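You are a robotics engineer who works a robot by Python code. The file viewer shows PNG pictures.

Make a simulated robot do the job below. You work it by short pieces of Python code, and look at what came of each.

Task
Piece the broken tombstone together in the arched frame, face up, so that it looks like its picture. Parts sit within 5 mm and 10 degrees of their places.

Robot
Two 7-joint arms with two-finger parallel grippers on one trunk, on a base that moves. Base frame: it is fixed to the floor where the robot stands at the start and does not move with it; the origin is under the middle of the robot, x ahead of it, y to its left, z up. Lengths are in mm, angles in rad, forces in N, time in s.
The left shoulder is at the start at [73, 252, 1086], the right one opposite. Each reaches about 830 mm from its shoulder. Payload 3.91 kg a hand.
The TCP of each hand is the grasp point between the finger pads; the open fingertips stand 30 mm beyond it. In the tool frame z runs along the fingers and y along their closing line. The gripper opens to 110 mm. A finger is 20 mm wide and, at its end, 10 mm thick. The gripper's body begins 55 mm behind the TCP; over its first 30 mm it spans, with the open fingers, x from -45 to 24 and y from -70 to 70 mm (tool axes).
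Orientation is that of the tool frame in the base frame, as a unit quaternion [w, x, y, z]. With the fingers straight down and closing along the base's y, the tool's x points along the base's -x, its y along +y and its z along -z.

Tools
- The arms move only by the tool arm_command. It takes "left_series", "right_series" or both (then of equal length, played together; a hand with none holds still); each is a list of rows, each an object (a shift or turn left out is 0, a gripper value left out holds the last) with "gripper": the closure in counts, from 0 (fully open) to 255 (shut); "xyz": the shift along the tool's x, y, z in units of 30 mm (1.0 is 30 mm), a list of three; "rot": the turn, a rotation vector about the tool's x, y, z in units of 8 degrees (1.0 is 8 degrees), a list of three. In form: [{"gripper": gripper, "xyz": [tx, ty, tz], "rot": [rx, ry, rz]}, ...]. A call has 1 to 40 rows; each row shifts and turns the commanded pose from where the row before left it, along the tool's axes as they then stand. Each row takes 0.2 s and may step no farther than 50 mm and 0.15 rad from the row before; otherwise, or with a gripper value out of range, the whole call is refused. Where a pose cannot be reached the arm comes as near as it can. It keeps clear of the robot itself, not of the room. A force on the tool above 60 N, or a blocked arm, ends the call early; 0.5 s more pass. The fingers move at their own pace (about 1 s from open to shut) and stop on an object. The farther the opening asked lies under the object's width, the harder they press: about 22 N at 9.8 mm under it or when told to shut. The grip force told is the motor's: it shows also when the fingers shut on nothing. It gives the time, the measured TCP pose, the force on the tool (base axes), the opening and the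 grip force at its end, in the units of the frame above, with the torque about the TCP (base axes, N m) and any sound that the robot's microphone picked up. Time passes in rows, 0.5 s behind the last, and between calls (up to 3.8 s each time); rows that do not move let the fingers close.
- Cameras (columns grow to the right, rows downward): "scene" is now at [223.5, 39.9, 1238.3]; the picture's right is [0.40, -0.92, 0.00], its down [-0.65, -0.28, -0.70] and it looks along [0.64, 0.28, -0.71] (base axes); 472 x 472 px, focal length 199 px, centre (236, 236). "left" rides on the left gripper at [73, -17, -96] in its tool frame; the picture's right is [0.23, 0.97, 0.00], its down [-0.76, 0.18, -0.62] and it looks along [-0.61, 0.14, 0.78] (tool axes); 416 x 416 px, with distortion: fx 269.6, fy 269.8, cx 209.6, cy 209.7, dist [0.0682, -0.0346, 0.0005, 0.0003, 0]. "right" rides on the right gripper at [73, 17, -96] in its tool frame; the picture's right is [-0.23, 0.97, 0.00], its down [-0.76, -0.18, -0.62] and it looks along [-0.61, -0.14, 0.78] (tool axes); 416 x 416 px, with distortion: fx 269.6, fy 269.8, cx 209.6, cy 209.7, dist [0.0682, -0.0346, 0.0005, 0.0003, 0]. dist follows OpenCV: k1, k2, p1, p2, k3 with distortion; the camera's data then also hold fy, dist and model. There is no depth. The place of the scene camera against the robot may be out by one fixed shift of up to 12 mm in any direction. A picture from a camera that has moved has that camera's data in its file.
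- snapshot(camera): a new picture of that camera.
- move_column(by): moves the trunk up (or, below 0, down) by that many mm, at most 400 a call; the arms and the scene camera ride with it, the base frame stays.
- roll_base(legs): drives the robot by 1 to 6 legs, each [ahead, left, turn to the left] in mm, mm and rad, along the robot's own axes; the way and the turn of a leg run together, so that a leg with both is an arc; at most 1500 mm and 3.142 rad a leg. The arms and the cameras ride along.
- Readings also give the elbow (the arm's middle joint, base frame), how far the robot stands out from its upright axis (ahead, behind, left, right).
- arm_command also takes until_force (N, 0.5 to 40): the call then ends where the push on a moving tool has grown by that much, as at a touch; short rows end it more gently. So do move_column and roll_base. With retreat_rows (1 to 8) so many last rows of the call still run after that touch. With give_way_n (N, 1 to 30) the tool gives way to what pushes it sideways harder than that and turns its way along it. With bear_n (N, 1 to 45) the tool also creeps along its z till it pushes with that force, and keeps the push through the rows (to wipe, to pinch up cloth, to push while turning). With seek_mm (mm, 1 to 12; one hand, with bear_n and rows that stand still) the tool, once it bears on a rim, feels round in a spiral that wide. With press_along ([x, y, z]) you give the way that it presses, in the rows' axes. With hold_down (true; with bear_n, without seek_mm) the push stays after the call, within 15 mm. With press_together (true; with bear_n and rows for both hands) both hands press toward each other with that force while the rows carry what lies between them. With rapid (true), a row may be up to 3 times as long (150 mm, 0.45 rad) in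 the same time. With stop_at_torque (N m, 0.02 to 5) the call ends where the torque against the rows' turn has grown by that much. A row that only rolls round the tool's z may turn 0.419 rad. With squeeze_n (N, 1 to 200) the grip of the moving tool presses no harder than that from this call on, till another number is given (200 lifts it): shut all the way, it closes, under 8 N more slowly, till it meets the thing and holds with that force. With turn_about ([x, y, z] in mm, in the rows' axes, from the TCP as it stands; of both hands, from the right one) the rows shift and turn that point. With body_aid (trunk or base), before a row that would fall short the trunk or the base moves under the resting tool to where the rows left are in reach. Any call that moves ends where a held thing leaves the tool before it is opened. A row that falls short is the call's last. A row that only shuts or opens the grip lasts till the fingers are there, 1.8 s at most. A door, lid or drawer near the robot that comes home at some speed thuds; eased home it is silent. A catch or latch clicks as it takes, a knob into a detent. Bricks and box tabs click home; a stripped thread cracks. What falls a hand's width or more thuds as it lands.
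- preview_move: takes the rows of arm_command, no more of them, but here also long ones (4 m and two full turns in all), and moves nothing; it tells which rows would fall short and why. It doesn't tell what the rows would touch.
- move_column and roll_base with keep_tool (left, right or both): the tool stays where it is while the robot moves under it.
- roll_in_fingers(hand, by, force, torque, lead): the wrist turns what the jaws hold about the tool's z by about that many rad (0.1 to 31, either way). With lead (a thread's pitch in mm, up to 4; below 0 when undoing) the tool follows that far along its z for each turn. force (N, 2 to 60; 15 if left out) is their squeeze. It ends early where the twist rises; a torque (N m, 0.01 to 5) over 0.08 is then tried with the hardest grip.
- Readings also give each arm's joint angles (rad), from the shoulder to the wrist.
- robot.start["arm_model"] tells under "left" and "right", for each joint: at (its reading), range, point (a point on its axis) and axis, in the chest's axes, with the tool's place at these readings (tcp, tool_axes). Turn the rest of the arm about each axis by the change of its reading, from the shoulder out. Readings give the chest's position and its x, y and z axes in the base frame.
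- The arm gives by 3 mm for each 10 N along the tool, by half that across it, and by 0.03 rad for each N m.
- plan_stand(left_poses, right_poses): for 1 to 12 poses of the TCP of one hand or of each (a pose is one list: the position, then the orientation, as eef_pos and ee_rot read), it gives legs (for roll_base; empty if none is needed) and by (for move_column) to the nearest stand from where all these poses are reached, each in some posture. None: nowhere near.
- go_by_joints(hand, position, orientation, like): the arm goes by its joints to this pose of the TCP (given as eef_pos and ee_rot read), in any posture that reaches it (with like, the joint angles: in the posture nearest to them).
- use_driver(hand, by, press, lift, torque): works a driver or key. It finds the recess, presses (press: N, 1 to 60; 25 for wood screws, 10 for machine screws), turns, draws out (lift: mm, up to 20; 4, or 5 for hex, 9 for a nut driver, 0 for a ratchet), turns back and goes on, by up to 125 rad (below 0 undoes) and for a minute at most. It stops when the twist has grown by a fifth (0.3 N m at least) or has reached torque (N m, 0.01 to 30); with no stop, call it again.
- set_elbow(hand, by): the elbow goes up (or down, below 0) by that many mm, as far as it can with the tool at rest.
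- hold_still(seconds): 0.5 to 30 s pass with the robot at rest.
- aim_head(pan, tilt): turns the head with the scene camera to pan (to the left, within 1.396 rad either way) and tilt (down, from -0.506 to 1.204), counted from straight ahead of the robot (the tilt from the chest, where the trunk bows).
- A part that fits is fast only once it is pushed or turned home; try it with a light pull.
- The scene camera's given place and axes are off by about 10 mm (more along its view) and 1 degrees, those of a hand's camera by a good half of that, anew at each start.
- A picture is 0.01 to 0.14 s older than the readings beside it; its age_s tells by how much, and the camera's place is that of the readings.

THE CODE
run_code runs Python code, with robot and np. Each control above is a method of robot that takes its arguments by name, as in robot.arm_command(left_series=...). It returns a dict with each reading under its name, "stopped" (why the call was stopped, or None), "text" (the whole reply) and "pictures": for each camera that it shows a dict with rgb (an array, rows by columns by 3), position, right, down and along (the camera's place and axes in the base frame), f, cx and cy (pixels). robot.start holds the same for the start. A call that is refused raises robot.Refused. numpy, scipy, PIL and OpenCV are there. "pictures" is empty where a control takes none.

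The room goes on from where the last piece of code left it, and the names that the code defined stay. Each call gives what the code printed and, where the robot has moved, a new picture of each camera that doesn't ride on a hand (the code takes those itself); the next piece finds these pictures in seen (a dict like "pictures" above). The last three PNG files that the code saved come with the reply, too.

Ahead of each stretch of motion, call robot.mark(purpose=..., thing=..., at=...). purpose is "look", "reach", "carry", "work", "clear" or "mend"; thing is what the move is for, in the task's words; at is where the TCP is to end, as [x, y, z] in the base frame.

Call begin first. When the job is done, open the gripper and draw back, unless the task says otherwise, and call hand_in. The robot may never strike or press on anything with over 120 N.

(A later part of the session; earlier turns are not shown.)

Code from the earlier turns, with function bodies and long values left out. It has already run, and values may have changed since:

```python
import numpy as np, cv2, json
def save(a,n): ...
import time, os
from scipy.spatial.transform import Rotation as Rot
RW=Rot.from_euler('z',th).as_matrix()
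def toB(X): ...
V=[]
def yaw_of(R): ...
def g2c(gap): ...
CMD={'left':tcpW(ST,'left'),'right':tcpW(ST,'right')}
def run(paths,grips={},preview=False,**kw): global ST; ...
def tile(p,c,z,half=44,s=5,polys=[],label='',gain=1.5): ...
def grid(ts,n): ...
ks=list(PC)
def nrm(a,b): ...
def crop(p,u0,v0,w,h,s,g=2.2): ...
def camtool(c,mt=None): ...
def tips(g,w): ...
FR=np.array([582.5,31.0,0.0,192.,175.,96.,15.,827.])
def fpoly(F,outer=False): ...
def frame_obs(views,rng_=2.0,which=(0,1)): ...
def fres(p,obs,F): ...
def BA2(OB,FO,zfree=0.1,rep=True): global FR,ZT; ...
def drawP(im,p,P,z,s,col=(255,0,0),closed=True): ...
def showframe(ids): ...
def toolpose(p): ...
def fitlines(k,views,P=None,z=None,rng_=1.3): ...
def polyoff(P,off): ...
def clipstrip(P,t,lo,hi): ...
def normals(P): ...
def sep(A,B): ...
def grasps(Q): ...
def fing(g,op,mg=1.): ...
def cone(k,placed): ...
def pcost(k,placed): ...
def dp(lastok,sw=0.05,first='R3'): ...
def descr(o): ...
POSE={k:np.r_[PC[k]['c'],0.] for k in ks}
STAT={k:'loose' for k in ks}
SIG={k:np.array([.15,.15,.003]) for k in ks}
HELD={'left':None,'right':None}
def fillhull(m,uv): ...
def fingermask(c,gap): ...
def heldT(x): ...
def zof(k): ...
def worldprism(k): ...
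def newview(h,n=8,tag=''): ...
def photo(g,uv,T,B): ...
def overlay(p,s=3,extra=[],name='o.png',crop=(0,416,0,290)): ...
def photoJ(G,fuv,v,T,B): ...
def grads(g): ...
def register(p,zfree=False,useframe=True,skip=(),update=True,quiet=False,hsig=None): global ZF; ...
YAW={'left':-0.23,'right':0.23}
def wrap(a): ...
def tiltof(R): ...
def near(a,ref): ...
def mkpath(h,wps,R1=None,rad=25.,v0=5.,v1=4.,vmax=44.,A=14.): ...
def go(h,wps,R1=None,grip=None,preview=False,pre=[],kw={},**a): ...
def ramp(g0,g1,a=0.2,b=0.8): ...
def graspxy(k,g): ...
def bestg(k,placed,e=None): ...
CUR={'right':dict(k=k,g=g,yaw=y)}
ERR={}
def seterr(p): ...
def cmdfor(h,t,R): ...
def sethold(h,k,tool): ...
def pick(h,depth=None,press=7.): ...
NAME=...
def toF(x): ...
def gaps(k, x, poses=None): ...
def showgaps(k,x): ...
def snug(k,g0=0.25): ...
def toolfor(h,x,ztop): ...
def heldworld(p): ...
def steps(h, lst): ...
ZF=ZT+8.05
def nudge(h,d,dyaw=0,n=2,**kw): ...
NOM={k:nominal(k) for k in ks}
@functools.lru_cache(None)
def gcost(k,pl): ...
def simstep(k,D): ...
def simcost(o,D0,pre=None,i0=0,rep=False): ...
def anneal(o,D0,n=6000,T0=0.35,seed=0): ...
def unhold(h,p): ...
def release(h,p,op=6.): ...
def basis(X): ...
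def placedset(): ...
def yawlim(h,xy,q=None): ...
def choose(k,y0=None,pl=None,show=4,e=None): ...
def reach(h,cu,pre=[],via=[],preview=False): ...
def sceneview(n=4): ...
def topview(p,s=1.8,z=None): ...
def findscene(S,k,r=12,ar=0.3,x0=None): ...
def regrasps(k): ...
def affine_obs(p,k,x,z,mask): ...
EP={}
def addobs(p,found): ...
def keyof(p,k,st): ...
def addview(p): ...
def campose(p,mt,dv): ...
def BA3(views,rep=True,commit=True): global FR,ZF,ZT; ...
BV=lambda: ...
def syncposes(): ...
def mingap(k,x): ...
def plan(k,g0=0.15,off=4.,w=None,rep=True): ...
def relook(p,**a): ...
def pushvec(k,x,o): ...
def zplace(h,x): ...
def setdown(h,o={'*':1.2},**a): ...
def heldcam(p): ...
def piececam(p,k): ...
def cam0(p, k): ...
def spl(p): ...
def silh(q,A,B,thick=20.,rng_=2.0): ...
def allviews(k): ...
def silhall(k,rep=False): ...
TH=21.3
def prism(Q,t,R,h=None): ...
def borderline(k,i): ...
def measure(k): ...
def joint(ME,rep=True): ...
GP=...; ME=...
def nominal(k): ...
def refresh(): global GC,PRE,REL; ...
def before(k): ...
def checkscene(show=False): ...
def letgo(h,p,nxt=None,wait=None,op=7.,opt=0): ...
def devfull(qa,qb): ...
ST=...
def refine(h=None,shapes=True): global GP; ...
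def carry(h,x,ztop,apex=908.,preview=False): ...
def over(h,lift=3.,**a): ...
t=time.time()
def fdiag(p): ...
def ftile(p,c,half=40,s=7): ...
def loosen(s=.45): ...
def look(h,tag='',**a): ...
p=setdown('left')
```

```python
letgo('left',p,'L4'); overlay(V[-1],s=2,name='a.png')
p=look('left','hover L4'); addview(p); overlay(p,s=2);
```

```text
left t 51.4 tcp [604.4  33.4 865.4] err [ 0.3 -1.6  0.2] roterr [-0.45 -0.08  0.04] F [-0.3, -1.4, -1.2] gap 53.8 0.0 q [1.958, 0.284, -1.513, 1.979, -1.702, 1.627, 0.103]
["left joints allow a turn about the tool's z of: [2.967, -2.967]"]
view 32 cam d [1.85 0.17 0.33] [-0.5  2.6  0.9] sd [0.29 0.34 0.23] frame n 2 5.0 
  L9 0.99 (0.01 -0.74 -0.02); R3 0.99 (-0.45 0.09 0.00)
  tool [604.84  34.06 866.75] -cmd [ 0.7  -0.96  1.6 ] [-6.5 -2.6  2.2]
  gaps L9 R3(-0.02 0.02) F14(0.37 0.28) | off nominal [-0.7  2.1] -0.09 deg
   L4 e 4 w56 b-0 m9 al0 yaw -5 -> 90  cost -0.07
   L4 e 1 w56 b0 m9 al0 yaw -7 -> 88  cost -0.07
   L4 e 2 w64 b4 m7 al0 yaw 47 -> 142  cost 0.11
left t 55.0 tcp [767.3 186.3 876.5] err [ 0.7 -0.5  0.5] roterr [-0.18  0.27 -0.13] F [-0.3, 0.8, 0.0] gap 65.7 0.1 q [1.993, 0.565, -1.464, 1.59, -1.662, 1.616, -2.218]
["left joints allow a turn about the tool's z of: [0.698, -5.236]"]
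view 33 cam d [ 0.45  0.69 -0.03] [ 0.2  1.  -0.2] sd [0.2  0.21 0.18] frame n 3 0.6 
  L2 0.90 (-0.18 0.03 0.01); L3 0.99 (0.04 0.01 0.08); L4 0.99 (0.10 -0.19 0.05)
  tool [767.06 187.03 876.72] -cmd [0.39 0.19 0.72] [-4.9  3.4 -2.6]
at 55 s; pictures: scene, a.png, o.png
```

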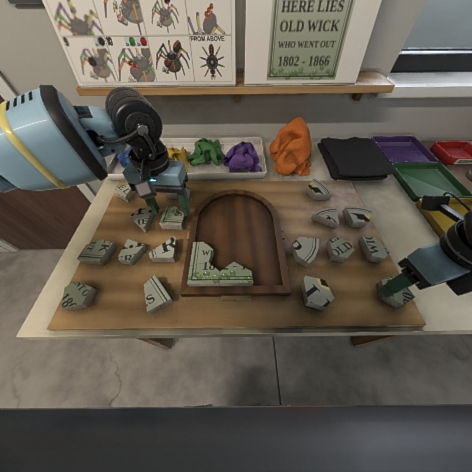

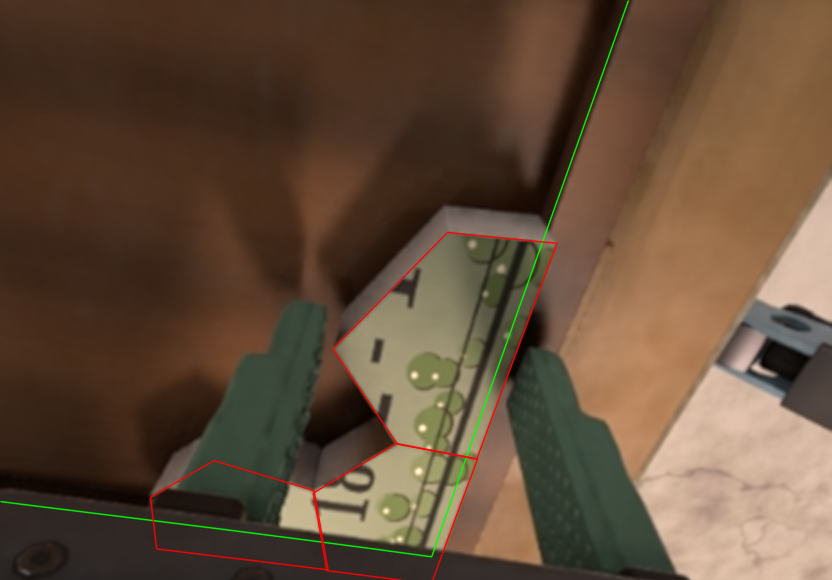

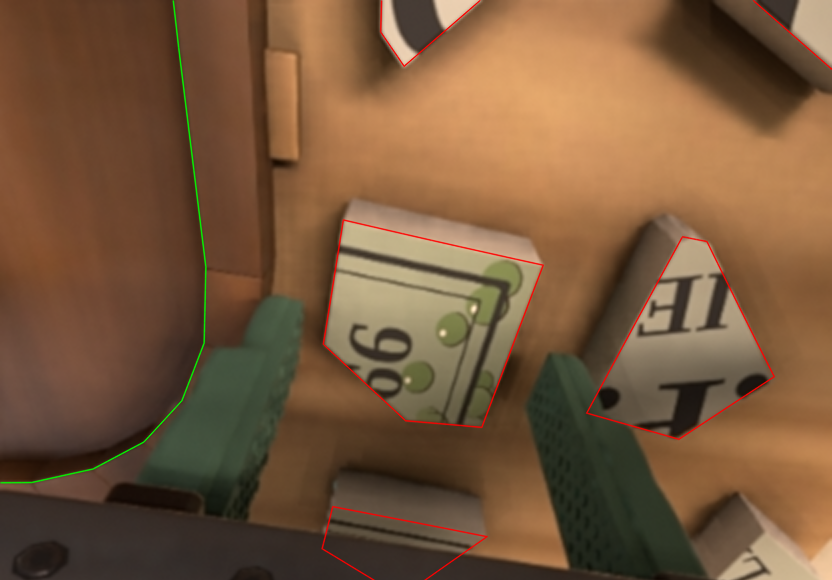

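```python
def pickcarry(h,shapes=True,**a):
    k=CUR[h]['k']; p=V[-1]; assert p['cam']==h and p['found'][k][2]>.85
    p=pick(h); addview(p); overlay(p,s=2,name='a.png',crop=(60,360,60,270))
    assert HELD[h] and abs(ST[h+'_finger_gap']-CUR[h]['g']['w'])<3.5 and ST[h+'_grasp_force']>8
    refine(h,shapes); p=over(h,**a); overlay(p,s=2); fdiag(p); return p
p=pickcarry('left')
```

```text
left t 56.3 tcp [766.6 185.9 855.4] err [ 0.2 -0.5  0.2] roterr [-0.12 -0.19  0.13] F [0.5, 0.1, 0.3] gap 54.9 12.7 q [1.976, 0.56, -1.506, 1.588, -1.688, 1.569, -2.203]
["left joints allow a turn about the tool's z of: [0.698, -5.236]"]
view 34 cam d [0.05 0.11 0.18] [ 0.4 -0.2 -0.6] sd [0.21 0.2  0.16] frame n 3 1.0 
  L3 0.99 (-0.00 -0.09 0.02); L4 0.99 (-0.12 -0.90 0.01)
  tool [766.78 185.56 855.29] -cmd [ 0.4  -0.91  0.04] [-1.4 -1.5  0.9]
held [ 0.243  1.947  0.091 23.33   0.004  0.005] depth 6.7 w 55.8
mounts [ -0.9  -0.5  -4.6 -15.3  -3.2  -6.3  -0.4  -6.5   1.1   0.1   7.1   7.1   3.3  -1.5]
FR [580.785  29.266  -0.003 191.262 175.226  95.618  15.339 828.21 ] [0.15 0.15 0.   0.2  0.28 0.25 0.03 0.27] ZT [832.16   8.06] [0.26 0.24]
g,W,H1,R [  0.48 189.1  174.15  94.56] [0.21 0.55 0.82 0.34]
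[(('L4', 0, 24), [4.2, 3.8]), (('L10', 3, 7), [6.6]), (('R5', 3, 16), [-4.0])]
changed [('L3', 4, [0.1, -0.6])]
plan L4 offset [3.4 1.5] clearance 1.75
  gaps L4 L9(2.92 2.95) F14(0.16 0.21) F0(0.26 0.19) | off nominal [-0.9 -0.9] 0.01 deg
left t 59.9 tcp [611.  -35.9 886.9] err [-0.8  0.7 -0.5] roterr [-0.05  0.06 -0.15] F [0.5, -0.3, -0.5] gap 54.9 13.1 q [2.009, 0.063, -1.497, 1.756, -1.653, 1.658, 0.117]
["left joints allow a turn about the tool's z of: [2.967, -2.967]"]
view 35 cam d [ 0.47 -0.46  0.09] [-0.3  0.7  0.2] sd [0.28 0.21 0.34] frame n 7 1.2 
  HELD L4 ncc0.99 z 23.01 tilt [0.18 0.2 ] d [ 0.09 -0.04 -0.18] dth 0.02; L9 0.97 (-0.18 -0.38 0.00); R9 0.96 (-0.03 -0.09 0.06)
  tool [611.14 -36.3  887.4 ] -cmd [-0.65  0.31  0.  ] [-1.7 -1.1 -4.4]
  piece at [609.4  -36.62] top 864.40 tilt [-0.05 -0.01]
  gaps L4 L9(0.58 0.51) F14(2.85 2.67) F0(2.65 2.35) | off nominal [1.7 1.4] -0.22 deg
35 [(0, 0, [-0.31, -0.31]), (0, 0, [-0.31, -0.22]), (0, 0, [-0.02, -0.02]), (1, 0, [-0.9, -0.11]), (1, 0, [-0.06, 0.14]), (1, 0, [0.18, 0.18]), (1, 14, [-0.34, 0.66])]
at 60 s; pictures: scene, a.png, o.png
```

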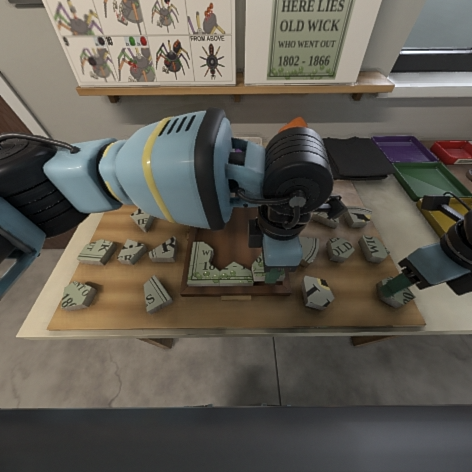

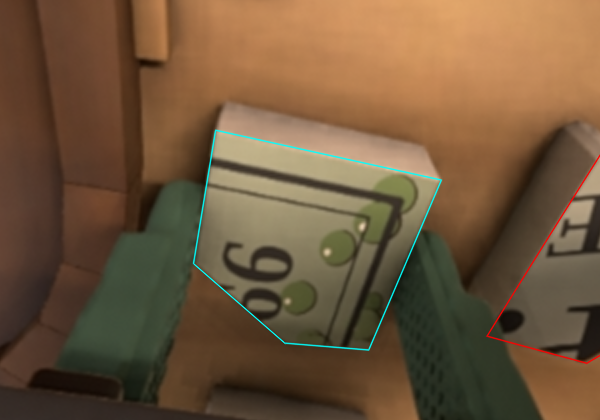

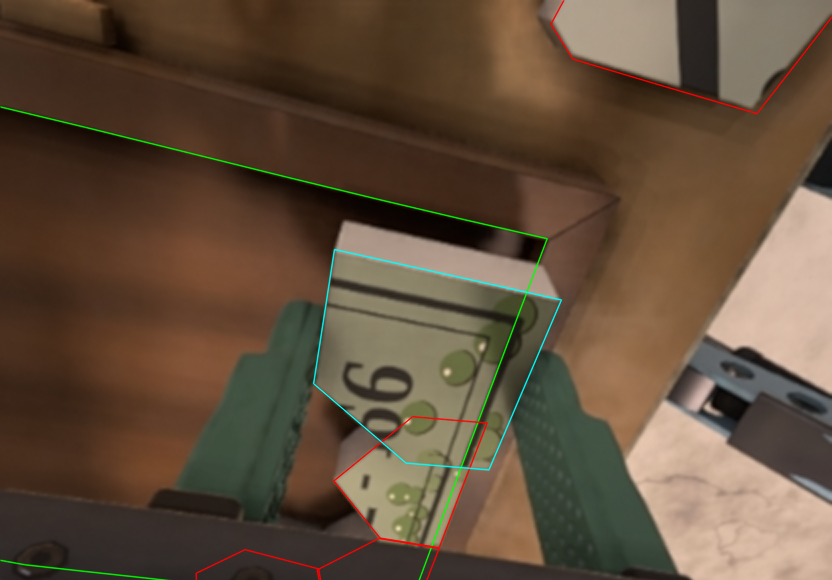

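```python
def lin(h,lst):
    ps=[];cur=CMD[h]
    for x,z,n in lst:
        w,Rc=cmdfor(h,*toolfor(h,x,z)); rv=Rot.from_matrix(cur[1].T@Rc).as_rotvec()
        ps+=[(cur[0]+(w[:3]-cur[0])*s,cur[1]@Rot.from_rotvec(rv*s).as_matrix()) for s in np.arange(1,n+1)/n]; cur=ps[-1]
    return ps
def insert(h,bias=(0,0),**a):
    k=HELD[h][0]; xt,xo=plan(k,**a); xo=xo+[*bias,0]; z,hit=zplace(h,xt); z=max(z,zplace(h,xo)[0])+(0 if hit else .6); print('over',hit,'z %.1f'%z)
    robot.mark(purpose="carry",thing=NAME[k],at=toB(toolfor(h,xt,z)[0]))
    z1=ZF+TH+1.5; r=run({h:lin(h,[(xo,z1,1),(xo,z1-5,2),(xo,z,int(np.ceil((z1-5-z)/4.5)))])},until_force=5)
    p=look(h,'in '+k); print('  force W',np.round(RW.T@ST[h+'_wrist_force'],1)); return p
def slide(h,o={'*':1.2},**a):
    k=HELD[h][0]; xt,xo=plan(k,**a); z,hit=zplace(h,xt); pv=np.r_[pushvec(k,xt,o),0]; print('push',np.round(pv[:2],1))
    run({h:steps(h,[(xt+pv,z+(0 if hit else .3),3)]+([] if hit else [(xt+pv*.8,z-1,1)]))}); E=ERR[h]
    p=look(h,'down '+k); ERR[h]=E; print('  force W',np.round(RW.T@ST[h+'_wrist_force'],1)); return p
p=insert('left',bias=(0,-0.2)); overlay(p,s=2);
```

```text
plan L4 offset [3.7 1.4] clearance 1.57
  gaps L4 L9(2.56 2.59) F14(0.16 0.21) F0(0.26 0.19) | off nominal [-0.9 -0.9] 0.01 deg
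over [] z 841.0
left t 61.8 tcp [612.1 -35.7 865.2] err [-0.8  2.   1.2] roterr [-0.12 -0.11 -0.06] F [-0.4, -0.5, -1.6] gap 54.9 12.7 q [1.976, 0.061, -1.531, 1.744, -1.693, 1.628, 0.115]
["left joints allow a turn about the tool's z of: [2.967, -2.967]"]
view 36 cam d [ 0.84 -0.57 -0.64] [0.4 1.3 0.1] sd [0.28 0.19 0.3 ] frame n 7 1.4 
  HELD L4 ncc0.99 z 22.95 tilt [0.19 0.25] d [ 0.04 -0.02 -0.07] dth 0.01; L9 0.99 (-0.03 -0.00 -0.05); R9 0.95 (0.02 0.01 0.02)
  tool [612.31 -37.16 864.56] -cmd [-0.61  0.53  0.53] [-1.7 -1.8 -0.8]
  piece at [610.61 -37.51] top 841.61 tilt [-0.04 -0.05]
  gaps L4 L9(1.60 1.72) F14(3.82 4.08) F0(1.56 1.69) | off nominal [2.9 0.5] 0.23 deg
  force W [-0.5 -0.4 -1.6]
at 62 s; pictures: scene, o.png
```

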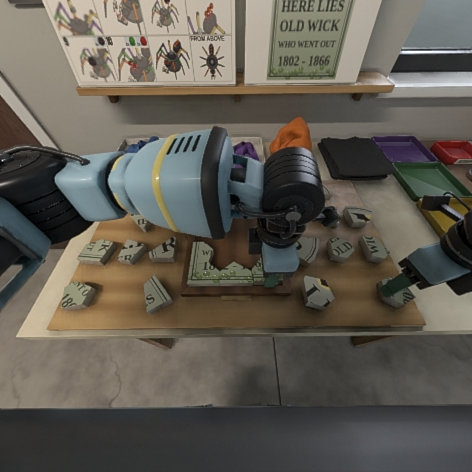

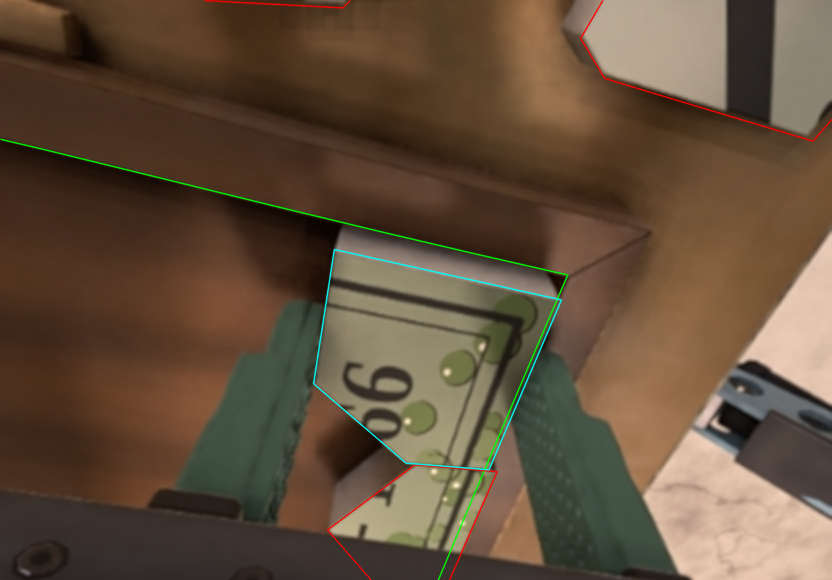

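```python
def pushvec(k,x,o):
    G=[a for a in gaps(k,x) if a[1].min()<.7]; N=np.array([n for m,g,n in G]); b=np.array([o.get(m,o.get(m[0],o.get('*',0))) for m,g,n in G])
    return np.linalg.solve(N.T@N+0.12*np.eye(2),N.T@b)*1.1
p=slide('left',{'*':1.1}); overlay(p,s=2);
```

```text
plan L4 offset [3.7 1.4] clearance 1.57
  gaps L4 L9(2.56 2.61) F14(0.16 0.21) F0(0.26 0.19) | off nominal [-0.9 -0.9] 0.01 deg
push [-1.1 -1.1]
left t 62.9 tcp [609.5 -38.6 863.8] err [1.3 1.4 2. ] roterr [ 0.16 -0.21  0.15] F [0.5, 3.4, 3.0] gap 54.9 13.3 q [1.974, 0.052, -1.536, 1.745, -1.696, 1.628, 0.126]
["left joints allow a turn about the tool's z of: [3.142, -2.967]"]
view 37 cam d [ 0.22  0.03 -0.19] [0.2 0.7 0.1] sd [0.28 0.2  0.33] frame n 7 1.7 
  HELD L4 ncc0.99 z 22.92 tilt [0.2  0.26] d [ 0.02 -0.02 -0.03] dth -0.00; L9 0.99 (0.05 0.05 -0.01); R9 0.95 (0.10 0.04 0.00)
  tool [609.25 -38.72 863.13] -cmd [0.97 1.24 1.31] [ 1.1 -5.2  2.3]
  piece at [607.63 -39.01] top 840.21 tilt [ 0.14 -0.2 ]
  gaps L4 L9(2.79 2.92) F14(0.87 1.10) F0(0.06 0.16) | off nominal [-0.1 -1. ] 0.19 deg
  force W [1.5 3.1 3. ]
at 63 s; pictures: scene, o.png
```

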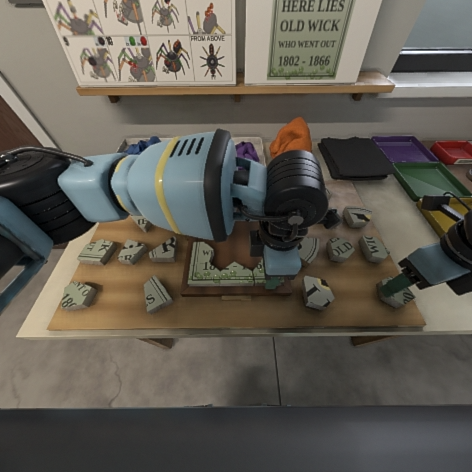

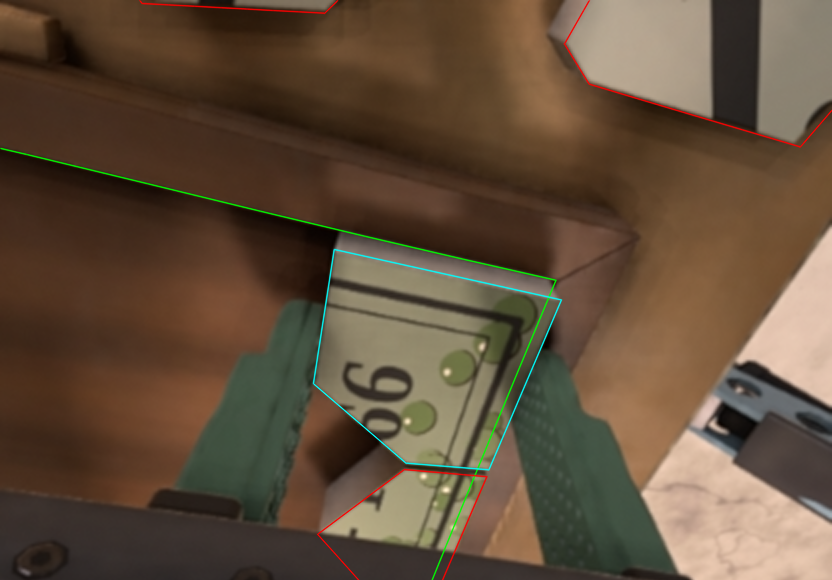

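```python
letgo('left',p,'L8')
p=look('left','hover L8'); addview(p); checkscene()
p=look('right','hover R10'); addview(p)
p=pickcarry('right')
```

```text
left t 63.9 tcp [609.4 -38.6 863.8] err [1.1 1.3 2. ] roterr [ 0.   -0.18  0.32] F [0.0, 0.5, 0.6] gap 61.7 0.0 q [1.974, 0.054, -1.534, 1.747, -1.696, 1.628, 0.126]
["left joints allow a turn about the tool's z of: [3.142, -2.967]"]
view 38 cam d [ 0.23  0.01 -0.48] [ 0.2  0.6 -0. ] sd [0.25 0.16 0.2 ] frame n 7 1.6 
  L4 0.99 (0.09 -0.00 0.01); L9 0.99 (0.04 0.07 0.01); R9 0.95 (0.07 0.02 0.01)
  tool [609.24 -38.78 863.2 ] -cmd [0.95 1.18 1.38] [-0.2 -4.5  1.7]
  gaps L4 L9(2.87 3.00) F14(0.95 1.19) F0(0.06 0.16) | off nominal [-0. -1.] 0.20 deg
   L8 e 4 w58 b-0 m8 al0 yaw 138 -> 179 DROP cost 0.57
   L8 e 3 w52 b5 m7 al0 yaw 71 -> 112 DROP cost 0.60
   L8 e 4 w58 b-0 m8 al0 yaw -42 -> -1 DROP cost 0.68
left t 67.1 tcp [567.8 343.2 875.8] err [ 1.  -1.  -0.2] roterr [ 0.04 -0.16 -0.16] F [-0.4, 0.1, 0.3] gap 67.5 0.1 q [1.885, 1.333, -1.398, 2.403, -1.642, 1.58, 0.339]
["left joints allow a turn about the tool's z of: [3.316, -2.618]"]
view 39 cam d [ 0.33 -0.07  0.16] [-0.1  0.2 -0.2] sd [0.22 0.24 0.26] frame n 0  
  L5 0.98 (-0.01 0.00 -0.03); L8 0.99 (-0.02 0.00 -0.05)
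  tool [567.81 343.19 876.69] -cmd [ 0.99 -1.01  0.69] [ 1.9 -3.1 -2.3]
scene check, unsure: [('L8', np.float64(0.45)), ('R10', np.float64(0.37))]
view 40 cam d [-0.02  0.27 -0.71] [-0.3  0.1  0.2] sd [0.23 0.25 0.28] frame n 0  
  R10 0.99 (0.00 -0.02 0.00)
  tool [ 566.11 -285.48  875.65] -cmd [ 1.39 -1.12 -0.35] [-0.3 -2.   2.2]
right t 68.4 tcp [ 563.  -285.3  855.3] err [ 0.2 -1.9 -1.2] roterr [-0.01 -0.12  0.26] F [-0.2, -0.4, 0.3] gap 52.2 12.9 q [2.054, 1.332, -1.66, 2.4, -1.684, 1.485, 0.812]
["right joints allow a turn about the tool's z of: [2.094, -3.665]"]
view 41 cam d [ 0.09  0.12 -0.5 ] [-0.1  0.   0.1] sd [0.45 0.45 0.25] frame n 0  
  R10 0.99 (-0.34 -0.47 -0.15)
  tool [ 562.6  -285.18  856.03] -cmd [-0.14 -1.77 -0.48] [-1.9 -3.1  5. ]
held [ 2.173  2.783  2.881 23.88   0.002 -0.001] depth 6.1 w 52.8
mounts [ -0.7  -0.5  -4.4 -15.3  -2.3  -6.   -1.2  -6.6   1.2  -0.    6.9   6.9   3.   -1.5]
FR [580.654  29.33   -0.004 191.125 175.396  95.566  15.361 828.488] [0.14 0.13 0.   0.18 0.28 0.25 0.03 0.25] ZT [832.29   7.96] [0.24 0.22]
g,W,H1,R [  0.55 189.12 174.45  94.55] [0.2  0.52 0.77 0.32]
[(('L4', 0, 24), [3.9, 3.5]), (('R5', 3, 16), [-3.9]), (('R9', 0, 12), [4.0, 6.0])]
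changed [('R9', 1, [-0.8, -0.0])]
plan R10 offset [ 3.3 -2.1] clearance 1.48
  gaps R10 R3(0.61 0.67) L9(0.20 0.17) R1(0.16 0.15) | off nominal [-0.6  1.1] -0.03 deg
right t 71.2 tcp [643.5  59.6 889.1] err [ 0.1 -1.1  1. ] roterr [ 0.16  0.03 -0.08] F [0.4, 0.2, -0.6] gap 52.2 12.7 q [2.121, 0.164, -1.609, 1.749, -1.562, 1.532, 2.47]
["right joints allow a turn about the tool's z of: [0.524, -5.411]"]
view 42 cam d [ 0.54  0.24 -0.73] [-0.3  2.7 -1.4] sd [0.25 0.2  0.22] frame n 7 0.8 
  L3 0.93 (-0.01 0.03 -0.02); L4 0.98 (0.04 0.35 0.03); L9 0.99 (-0.04 0.39 0.01); R1 0.95 (0.03 0.25 -0.14); R3 0.97 (-0.23 0.44 -0.04); HELD R10 ncc0.99 z 23.78 tilt [ 0.07 -0.03] d [ 0.13  0.   -0.09] dth 0.03
  tool [644.07  59.4  888.73] -cmd [ 0.71 -1.35  0.6 ] [ 0.2 -0.9 -0.3]
  piece at [643.35  55.87] top 864.95 tilt [-0.02 -0.02]
  gaps R10 R3(5.90 5.99) L9(1.75 1.73) R1(1.89 1.96) | off nominal [ 3.7 -1.4] -0.02 deg
42 [(0, 13, [-0.19, -0.2]), (0, 13, [-0.2, -0.2]), (1, 13, [-0.29, -0.3]), (1, 13, [-0.2, -0.2]), (1, 13, [-0.25, 0.55]), (1, 14, [-0.1, -0.1]), (1, 14, [0.1, 0.1])]
at 71 s; pictures: scene, a.png, o.png
```

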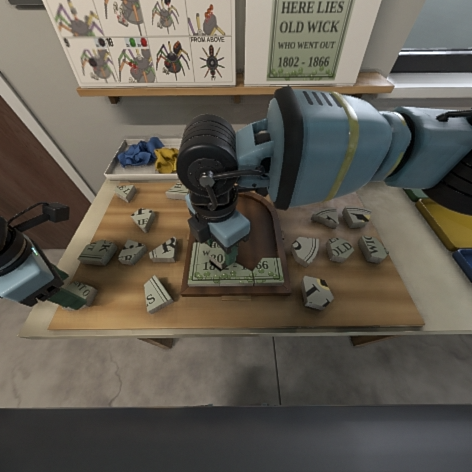

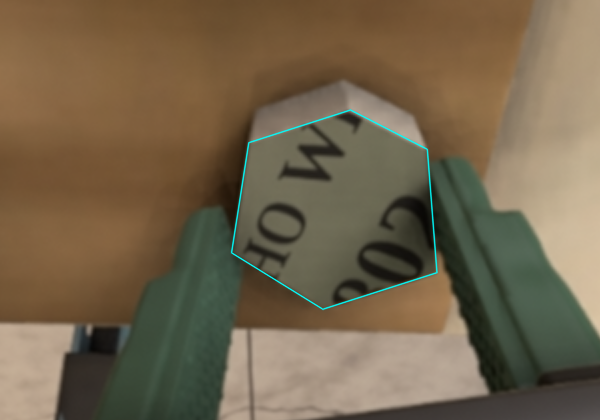

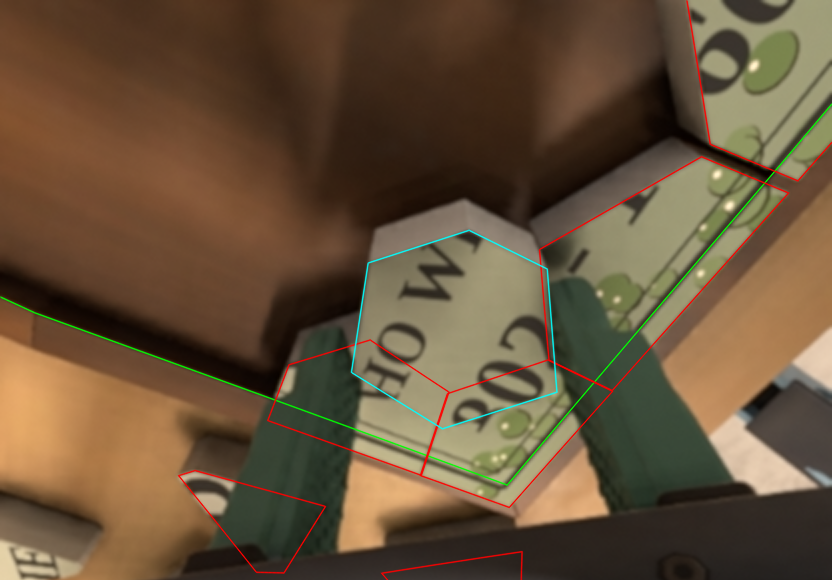

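```python
def setdown(h,o={'*':1.0},bias=(0,0),**a):
    k=HELD[h][0]; xt,xo=plan(k,**a); xo=xo+[*bias,0]; z,hit=zplace(h,xt); z=max(z,zplace(h,xo)[0]); pv=np.r_[pushvec(k,xt,o),0]; print('push',np.round(pv[:2],1),'over',hit,'z %.1f'%z)
    robot.mark(purpose="carry",thing=NAME[k],at=toB(toolfor(h,xt,z)[0]))
    z1=ZF+TH+1.; xm=xo*.45+(xt+pv)*.55
    L=[(xo,z1,1),(xo,z1-5,1),(xo,z+2.5,1 if hit else 2),(xm,z+(.3 if hit else .6),1),(xt+pv,z+(0 if hit else .2),1)]+([] if hit else [(xt+pv*.8,z-1,1)])
    run({h:lin(h,L)}); E=ERR[h]
    p=look(h,'down '+k); ERR[h]=E; print('  force W',np.round(RW.T@ST[h+'_wrist_force'],1)); return p
p=setdown('right',{'*':0.7}); overlay(p,s=2);
```

```text
plan R10 offset [ 3.3 -2.1] clearance 1.49
  gaps R10 R3(1.06 1.12) L9(0.24 0.18) R1(0.15 0.21) | off nominal [-0.4  1.3] -0.06 deg
push [-1.3  0.8] over ['L9', 'R1'] z 848.1
right t 72.5 tcp [639.1  62.4 872.1] err [ 1.1 -1.8  0.8] roterr [-0.15 -0.21 -0.25] F [1.6, -1.5, -0.1] gap 52.2 12.5 q [2.105, 0.152, -1.644, 1.751, -1.585, 1.503, 2.489]
["right joints allow a turn about the tool's z of: [0.524, -5.411]"]
view 43 cam d [ 0.67  0.51 -1.29] [-1.1  2.9  0.2] sd [0.24 0.25 0.24] frame n 5 0.4 
  L4 0.98 (0.03 0.14 0.02); L9 0.98 (-0.16 -0.02 0.23); R1 0.95 (0.27 0.32 0.13); R3 0.97 (-0.35 0.06 0.16); HELD R10 ncc0.99 z 23.73 tilt [0.03 0.  ] d [ 0.03  0.   -0.05] dth 0.01
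  tool [639.47  62.45 871.75] -cmd [ 1.47 -1.76  0.49] [-2.7 -1.9 -1. ]
  piece at [638.78  58.84] top 848.03 tilt [-0.2  -0.05]
  gaps R10 R3(0.85 0.80) L9(0.28 0.06) R1(0.38 0.36) | off nominal [-0.9  1.6] -0.09 deg
  force W [ 1.1 -1.9 -0.1]
at 73 s; pictures: scene, o.png
```

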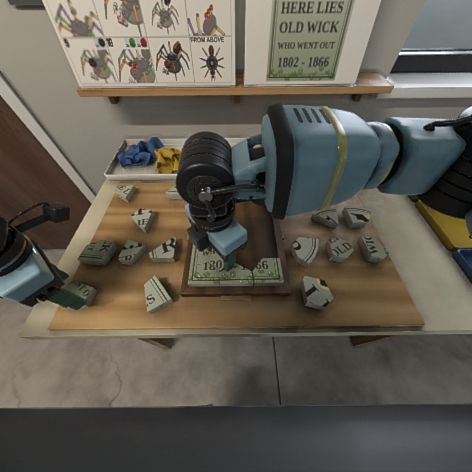

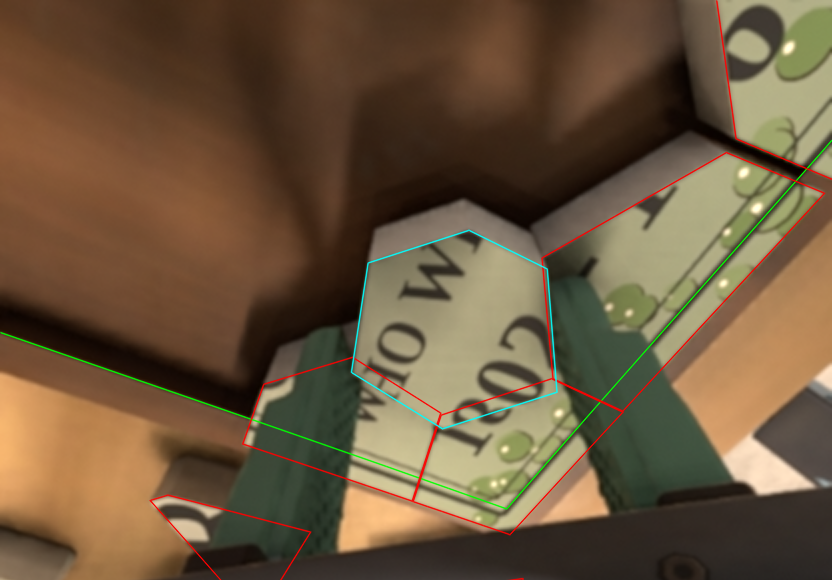

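```python
def release(h,p,op=7.):
    k=HELD[h][0]; pre=[g2c(ST[h+'_finger_gap']+op)]; unhold(h,p)
    robot.mark(purpose="clear",thing=NAME[k],at=toB(CMD[h][0]+[0,0,30])); run({h:[CMD[h]]},{h:pre})
    q=look(h,'released '+k); addview(q); showgaps(k,POSE[k]); return q
p=release('right',p); overlay(p,s=2)
ORDER='L8 L2 R7 L5 R8 L10 L7 L6 L1 L3 R4 R6 R9 R5 R2'.split()
D0={k:POSE[k][:2]-NOM[k][:2] for k in placedset()}; simcost(ORDER,D0,rep=True)
o=choose('R7',pl=before('R7'),show=8)
```

```text
right t 73.3 tcp [636.9  63.6 872.5] err [-1.1 -0.6  1.2] roterr [-0.09 -0.12 -0.15] F [0.9, -0.1, 0.0] gap 59.1 0.0 q [2.103, 0.15, -1.644, 1.752, -1.587, 1.501, 2.491]
["right joints allow a turn about the tool's z of: [0.524, -5.411]"]
view 44 cam d [ 0.41  0.24 -0.82] [-0.8  1.6 -0.3] sd [0.22 0.21 0.19] frame n 6 0.1 
  L4 0.98 (-0.09 0.12 0.02); L9 0.98 (-0.13 0.10 0.14); R1 0.95 (0.19 0.18 0.29); R3 0.98 (-0.12 0.12 -0.06); R10 0.99 (-0.26 0.07 -0.42)
  tool [638.23  63.72 871.74] -cmd [ 0.23 -0.49  0.49] [-1.7 -2.5 -1.1]
  gaps R10 R3(0.87 0.61) L9(0.36 -0.20) R1(0.78 0.36) | off nominal [-1.1  1.7] -0.51 deg
L8(e4 tau2.4 d-2.0,0.9 DROP) L2(e0 tau3.7 d-1.5,0.8) R7(e1 tau2.0 d-1.4,1.0 DROP) L5(e1 tau2.9 d-0.4,-0.8 DROP) R8(e3 tau1.3 d-2.4,1.0 DROP) L10(e3 tau3.3 d-0.9,-0.9 DROP) L7(e2 tau4.4 d-2.0,0.8) L6(e2 tau3.7 d-1.6,1.0 DROP) L1(e1 tau2.6 d-1.8,1.2 DROP) L3(e0 tau2.8 d-3.2,-0.4 DROP) R4(e0 tau2.3 d-2.4,1.0 DROP) R6(e6 tau2.8 d-1.2,-0.9) R9(e1 tau1.9 d-3.2,-0.4 DROP) R5(e1 tau2.1 d-1.0,2.7 DROP) R2(e0 tau1.9 d-1.0,1.0 DROP) => 9.26
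   R7 e 1 w56 b-0 m9 al0 yaw -229 -> -256 DROP cost 0.50
   R7 e 0 w53 b-2 m8 al0 yaw -108 -> -135 DROP cost 0.68
   R7 e 5 w50 b6 m7 al0 yaw -183 -> -210 DROP cost 0.69
   R7 e 4 w54 b-1 m8 al0 yaw -84 -> -111 DROP cost 0.71
   R7 e 1 w56 b-0 m9 al0 yaw -49 -> -76 DROP cost 0.75
   R7 e 5 w50 b6 m7 al0 yaw -3 -> -30 DROP cost 0.94
   R7 e 3 w55 b7 m3 al0 yaw -126 -> -153 DROP cost 1.00
   R7 e 2 w52 b-13 m2 al12 yaw -165 -> -192 DROP cost 2.67
at 73 s; pictures: scene, o.png
```

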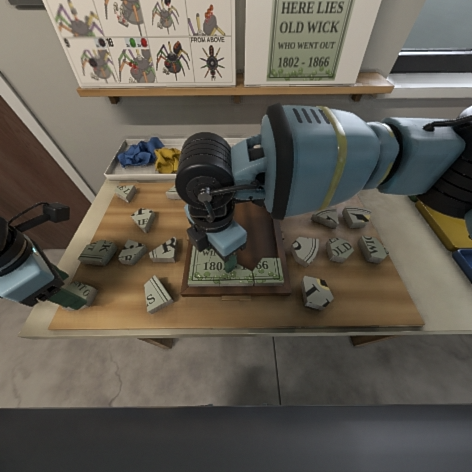

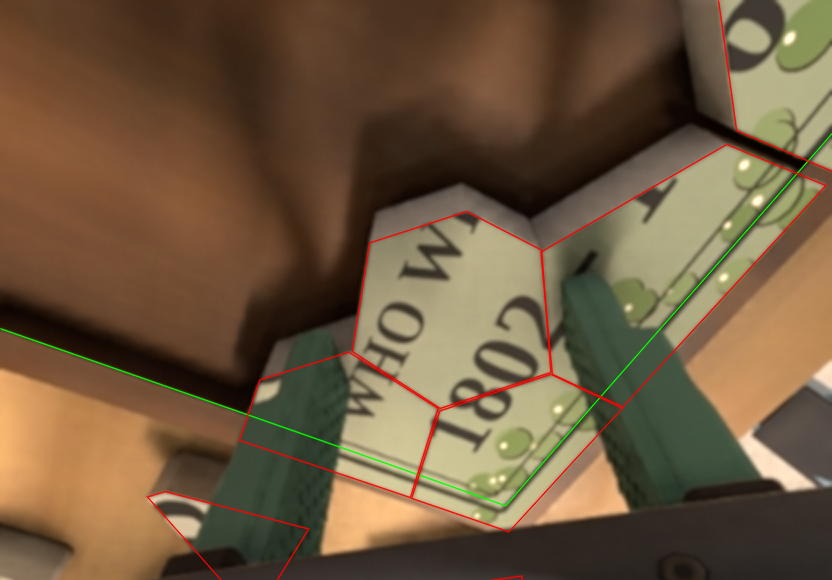

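```python
reach('right',o[0]); p=look('right','hover R7'); addview(p)
p=look('left','hover L8'); addview(p)
p=pickcarry('left')
```

```text
right t 75.9 tcp [ 668.4 -207.2  874.9] err [-0.4 -0.4 -1.1] roterr [ 0.1  -0.06  0.18] F [0.3, 0.0, 0.8] gap 65.3 0.0 q [2.1, 0.923, -1.634, 2.037, -1.602, 1.51, 1.965]
["right joints allow a turn about the tool's z of: [1.047, -4.887]"]
view 45 cam d [ 0.33 -0.27 -0.28] [-1.1  1.3  0.1] sd [0.2  0.17 0.16] frame n 2 1.2 
  R4 0.98 (0.00 0.08 -0.04); R6 0.98 (0.00 -0.02 0.02); R7 0.99 (0.00 -0.01 0.04); R8 0.98 (-0.04 0.03 0.05)
  tool [ 670.1  -208.38  875.36] -cmd [ 1.27 -1.6  -0.64] [2.7 0.4 2.8]
view 46 cam d [0.02 0.14 0.02] [-0.3 -0.2 -0.3] sd [0.22 0.24 0.26] frame n 0  
  L5 0.98 (0.02 -0.01 -0.04); L8 0.99 (-0.02 -0.01 -0.02)
  tool [567.82 342.86 876.96] -cmd [ 1.   -1.34  0.96] [ 2.4 -3.3 -2.2]
left t 77.2 tcp [567.8 344.8 855.7] err [ 1.9 -0.7  0.4] roterr [ 0.15  0.07 -0.08] F [-0.4, 0.3, 0.3] gap 57.3 12.7 q [1.829, 1.33, -1.431, 2.386, -1.705, 1.534, 0.328]
["left joints allow a turn about the tool's z of: [3.316, -2.618]"]
view 47 cam d [ 0.66 -0.19 -0.11] [0.1 0.7 0.3] sd [0.23 0.42 0.27] frame n 0  
  L5 0.97 (-0.08 0.00 0.04); L8 0.98 (0.69 0.57 0.14)
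  tool [568.15 344.18 856.12] -cmd [ 2.33 -1.31  0.78] [ 3.   1.6 -1.4]
held [-0.737 -0.677 -2.409 23.825  0.003  0.004] depth 6.2 w 58.2
mounts [ -0.8  -0.5  -4.6 -15.2  -2.4  -6.   -1.3  -6.5   1.   -0.1   7.6   7.8   3.9  -1.5]
FR [580.537  29.243  -0.004 191.112 175.402  95.577  15.366 828.587] [0.13 0.12 0.   0.18 0.27 0.25 0.03 0.24] ZT [832.47   7.99] [0.23 0.2 ]
g,W,H1,R [  0.59 189.21 174.57  94.59] [0.2  0.51 0.75 0.32]
[(('L3', 4, 8), [3.3]), (('L4', 0, 24), [3.7, 3.5]), (('L7', 0, 12), [3.6]), (('R5', 3, 16), [-4.0]), (('R9', 0, 12), [3.5])]
changed []
plan L8 offset [ 3.9 -0.6] clearance 2.00
  gaps L8 L9(0.31 0.17) L4(0.29 0.16) R10(1.41 1.63) | off nominal [-1.8  0.7] 0.22 deg
left t 80.0 tcp [638.5   3.3 889.1] err [-0.5  0.7  1. ] roterr [ 0.24  0.2  -0.06] F [-0.1, -0.9, -1.4] gap 57.3 12.6 q [2.007, 0.176, -1.484, 1.775, -1.648, 1.66, 1.587]
["left joints allow a turn about the tool's z of: [4.538, -1.396]"]
view 48 cam d [0.46 0.11 0.24] [-1.3  1.2 -0.1] sd [0.21 0.22 0.18] frame n 7 1.4 
  L4 0.97 (-0.07 -0.41 -0.09); HELD L8 ncc0.98 z 23.62 tilt [-0.01  0.23] d [ 0.07 -0.01 -0.05] dth -0.01; L9 0.96 (0.11 -0.13 -0.05); R1 0.97 (-0.27 -0.23 0.58); R3 0.99 (0.03 -0.31 -0.03); R6 0.98 (-0.02 -0.05 0.01); R9 0.99 (-0.08 -0.02 -0.06); R10 0.99 (0.06 -0.30 -0.08)
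  tool [639.11   3.21 888.98] -cmd [0.13 0.66 0.85] [ 4.4  1.  -2.9]
  piece at [638.43   4.01] top 865.36 tilt [0.07 0.07]
  gaps L8 L9(1.98 1.74) L4(3.06 2.87) R10(0.17 0.35) | off nominal [0.9 1.7] 0.04 deg
48 [(0, 0, [-0.55, -0.35]), (0, 0, [-0.4, -0.3]), (1, 0, [-0.55, -0.85]), (1, 0, [0.2, -0.7]), (1, 14, [-0.05, 0.15]), (1, 14, [-0.2, -0.2]), (1, 14, [-0.2, -0.4])]
at 80 s; pictures: scene, a.png, o.png
```

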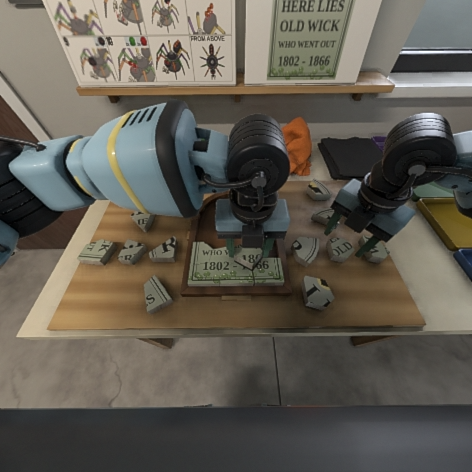

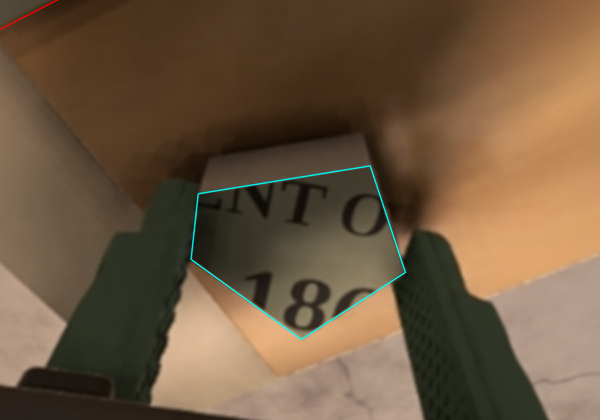

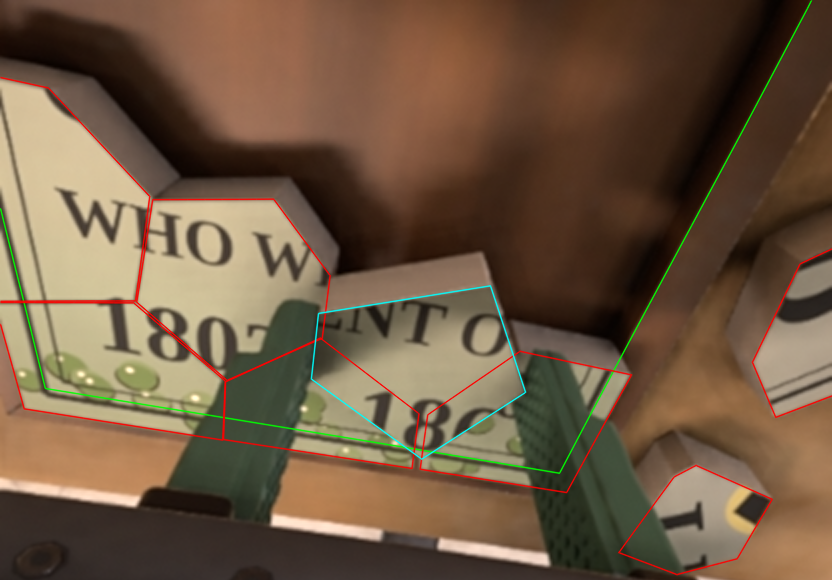

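```python
def okdown(h,p,gmax=1.2,fmax=9):
    k=HELD[h][0]; x,z,tl=heldworld(p); G=gaps(k,x); zz,hit=zplace(h,x); F=np.linalg.norm(ST[h+'_wrist_force'])
    ok=abs(z-zz)<2.6 and F<fmax and sorted(g.min() for m,g,n in G)[1]<gmax and np.abs(tl).max()<2 and p['found'][k][2]>.8
    print('  OK' if ok else '  CHECK'); return ok
p=setdown('left',{'*':1.0},off=5.); overlay(p,s=2,name='a.png')
if okdown('left',p): p=release('left',p); overlay(p,s=2)
```

```text
plan L8 offset [ 4.9 -0.9] clearance 2.39
  gaps L8 L9(0.29 0.16) L4(0.33 0.23) R10(1.46 1.68) | off nominal [-1.9  0.3] 0.17 deg
push [-1.3 -0.3] over ['L4', 'R10', 'L9'] z 848.4
left t 81.3 tcp [636.6   1.8 871.4] err [1.7 0.7 0.2] roterr [ 0.38  0.03 -0.19] F [0.3, 0.6, 1.7] gap 57.3 12.2 q [1.981, 0.175, -1.506, 1.778, -1.681, 1.637, 1.592]
["left joints allow a turn about the tool's z of: [4.538, -1.396]"]
view 49 cam d [-0.06 -0.36  0.38] [1.2 0.6 0.1] sd [0.25 0.25 0.2 ] frame n 5 0.5 
  L4 0.97 (-0.11 -0.13 -0.08); HELD L8 ncc0.98 z 23.61 tilt [-0.11  0.27] d [ 0.   -0.   -0.01] dth 0.02; L9 0.96 (-0.08 -0.23 -0.10); R1 0.97 (0.01 -0.05 -0.07); R3 0.99 (0.01 -0.07 -0.01); R10 0.98 (0.05 -0.06 0.09)
  tool [636.64   1.42 872.47] -cmd [1.75 0.39 1.26] [ 3.2 -0.5 -5.4]
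  piece at [636.04   2.16] top 848.86 tilt [-0.17 -0.13]
  gaps L8 L9(0.82 0.67) L4(0.28 0.15) R10(1.98 2.14) | off nominal [-1.5 -0.2] 0.05 deg
  force W [0.5 0.5 1.7]
  OK
left t 81.9 tcp [636.2   2.  871.5] err [1.3 1.  0.3] roterr [ 0.03 -0.03  0.05] F [0.8, 0.6, 1.6] gap 64.0 0.6 q [1.979, 0.176, -1.506, 1.782, -1.682, 1.635, 1.597]
["left joints allow a turn about the tool's z of: [4.538, -1.396]"]
view 50 cam d [-0.05  0.05  0.79] [ 0.1  0.7 -0.4] sd [0.22 0.23 0.18] frame n 6 0.5 
  L4 0.98 (-0.22 0.01 -0.07); L8 0.98 (-0.53 0.23 -0.43); L9 0.96 (-0.05 -0.02 -0.02); R1 0.97 (0.12 -0.20 -0.11); R3 0.99 (0.12 -0.09 -0.10); R10 0.98 (0.10 -0.44 -0.23)
  tool [636.2    1.53 872.39] -cmd [1.3  0.51 1.19] [-0.3 -0.6 -2.5]
  gaps L8 L9(0.42 -0.01) L4(0.39 0.04) R10(1.36 1.45) | off nominal [-2.  0.] -0.38 deg
at 82 s; pictures: scene, a.png, o.png
```

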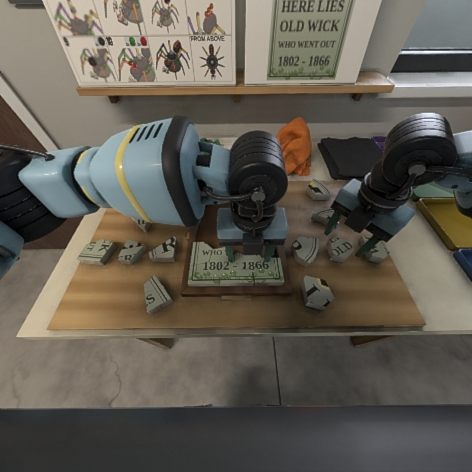

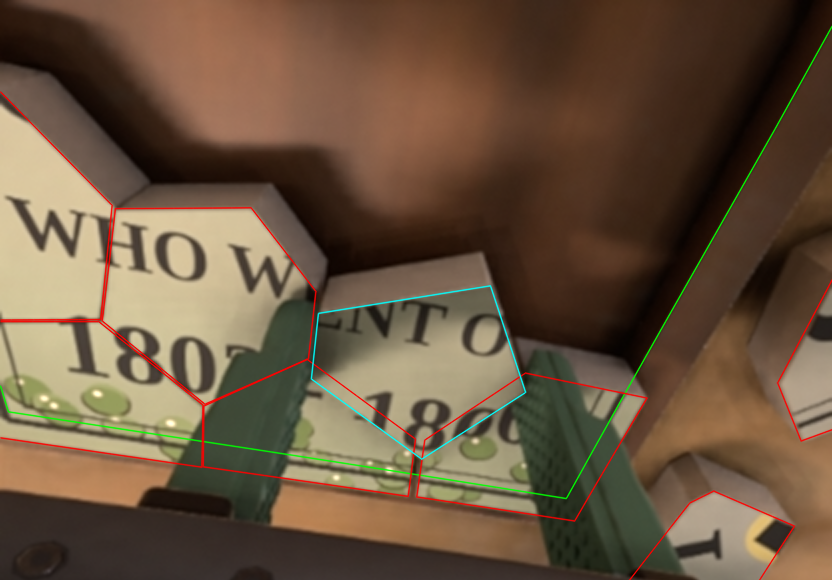

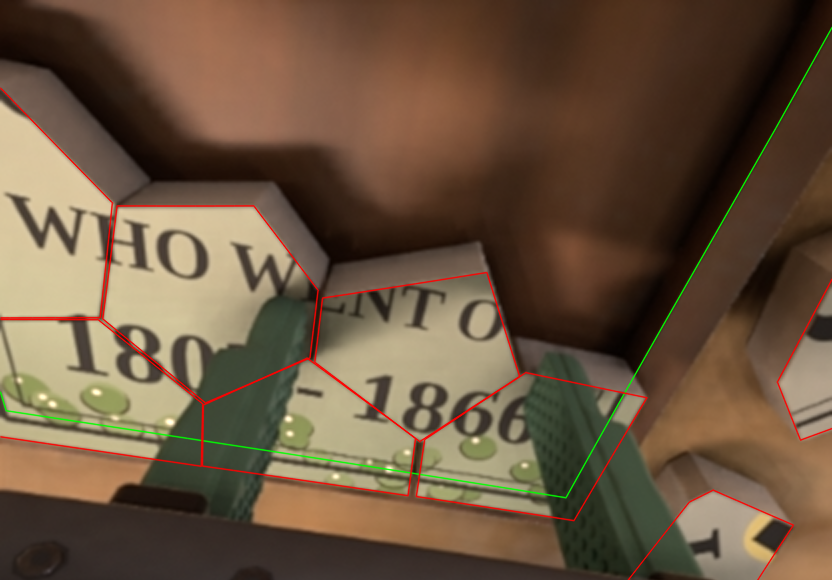

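```python
r=robot.hold_still(seconds=0.5); print(r['left_wrist_force'],r['left_wrist_torque'],r['right_wrist_force']); ST=r
o=choose('L2',pl=before('L2'),show=4)
reach('left',o[0]); p=look('left','hover L2'); addview(p); overlay(p,s=2); checkscene();
```

```text
[-0.4, 0.1, 1.7] [0.12, 0.04, 0.02] [0.2, 0.1, -0.8]
   L2 e 0 w47 b-10 m8 al0 yaw 261 -> 180  cost 0.46
   L2 e 0 w47 b-10 m8 al0 yaw 81 -> -0  cost 0.49
   L2 e 4 w56 b4 m8 al0 yaw 146 -> 64 DROP cost 0.59
   L2 e 2 w53 b20 m3 al0 yaw 231 -> 150  cost 1.61
left t 85.6 tcp [873.2 196.5 875.3] err [-0.2  1.3 -0.7] roterr [-0.1  -0.06  0.06] F [0.2, -0.5, -0.8] gap 57.7 0.0 q [2.007, 0.321, -1.421, 0.972, -1.714, 1.613, 2.063]
["left joints allow a turn about the tool's z of: [5.061, -0.873]"]
view 51 cam d [ 0.19 -0.1   0.05] [ 0.2  0.2 -0.1] sd [0.25 0.27 0.3 ] frame n 0  
  L2 0.99 (-0.02 0.01 0.01)
  tool [873.81 195.74 875.77] -cmd [ 0.47  0.55 -0.23] [-2.9  0.6 -0.1]
scene check, unsure: [('R4', np.float64(0.35)), ('R5', np.float64(-0.01)), ('R8', np.float64(0.39))]
at 86 s; pictures: scene, o.png
```

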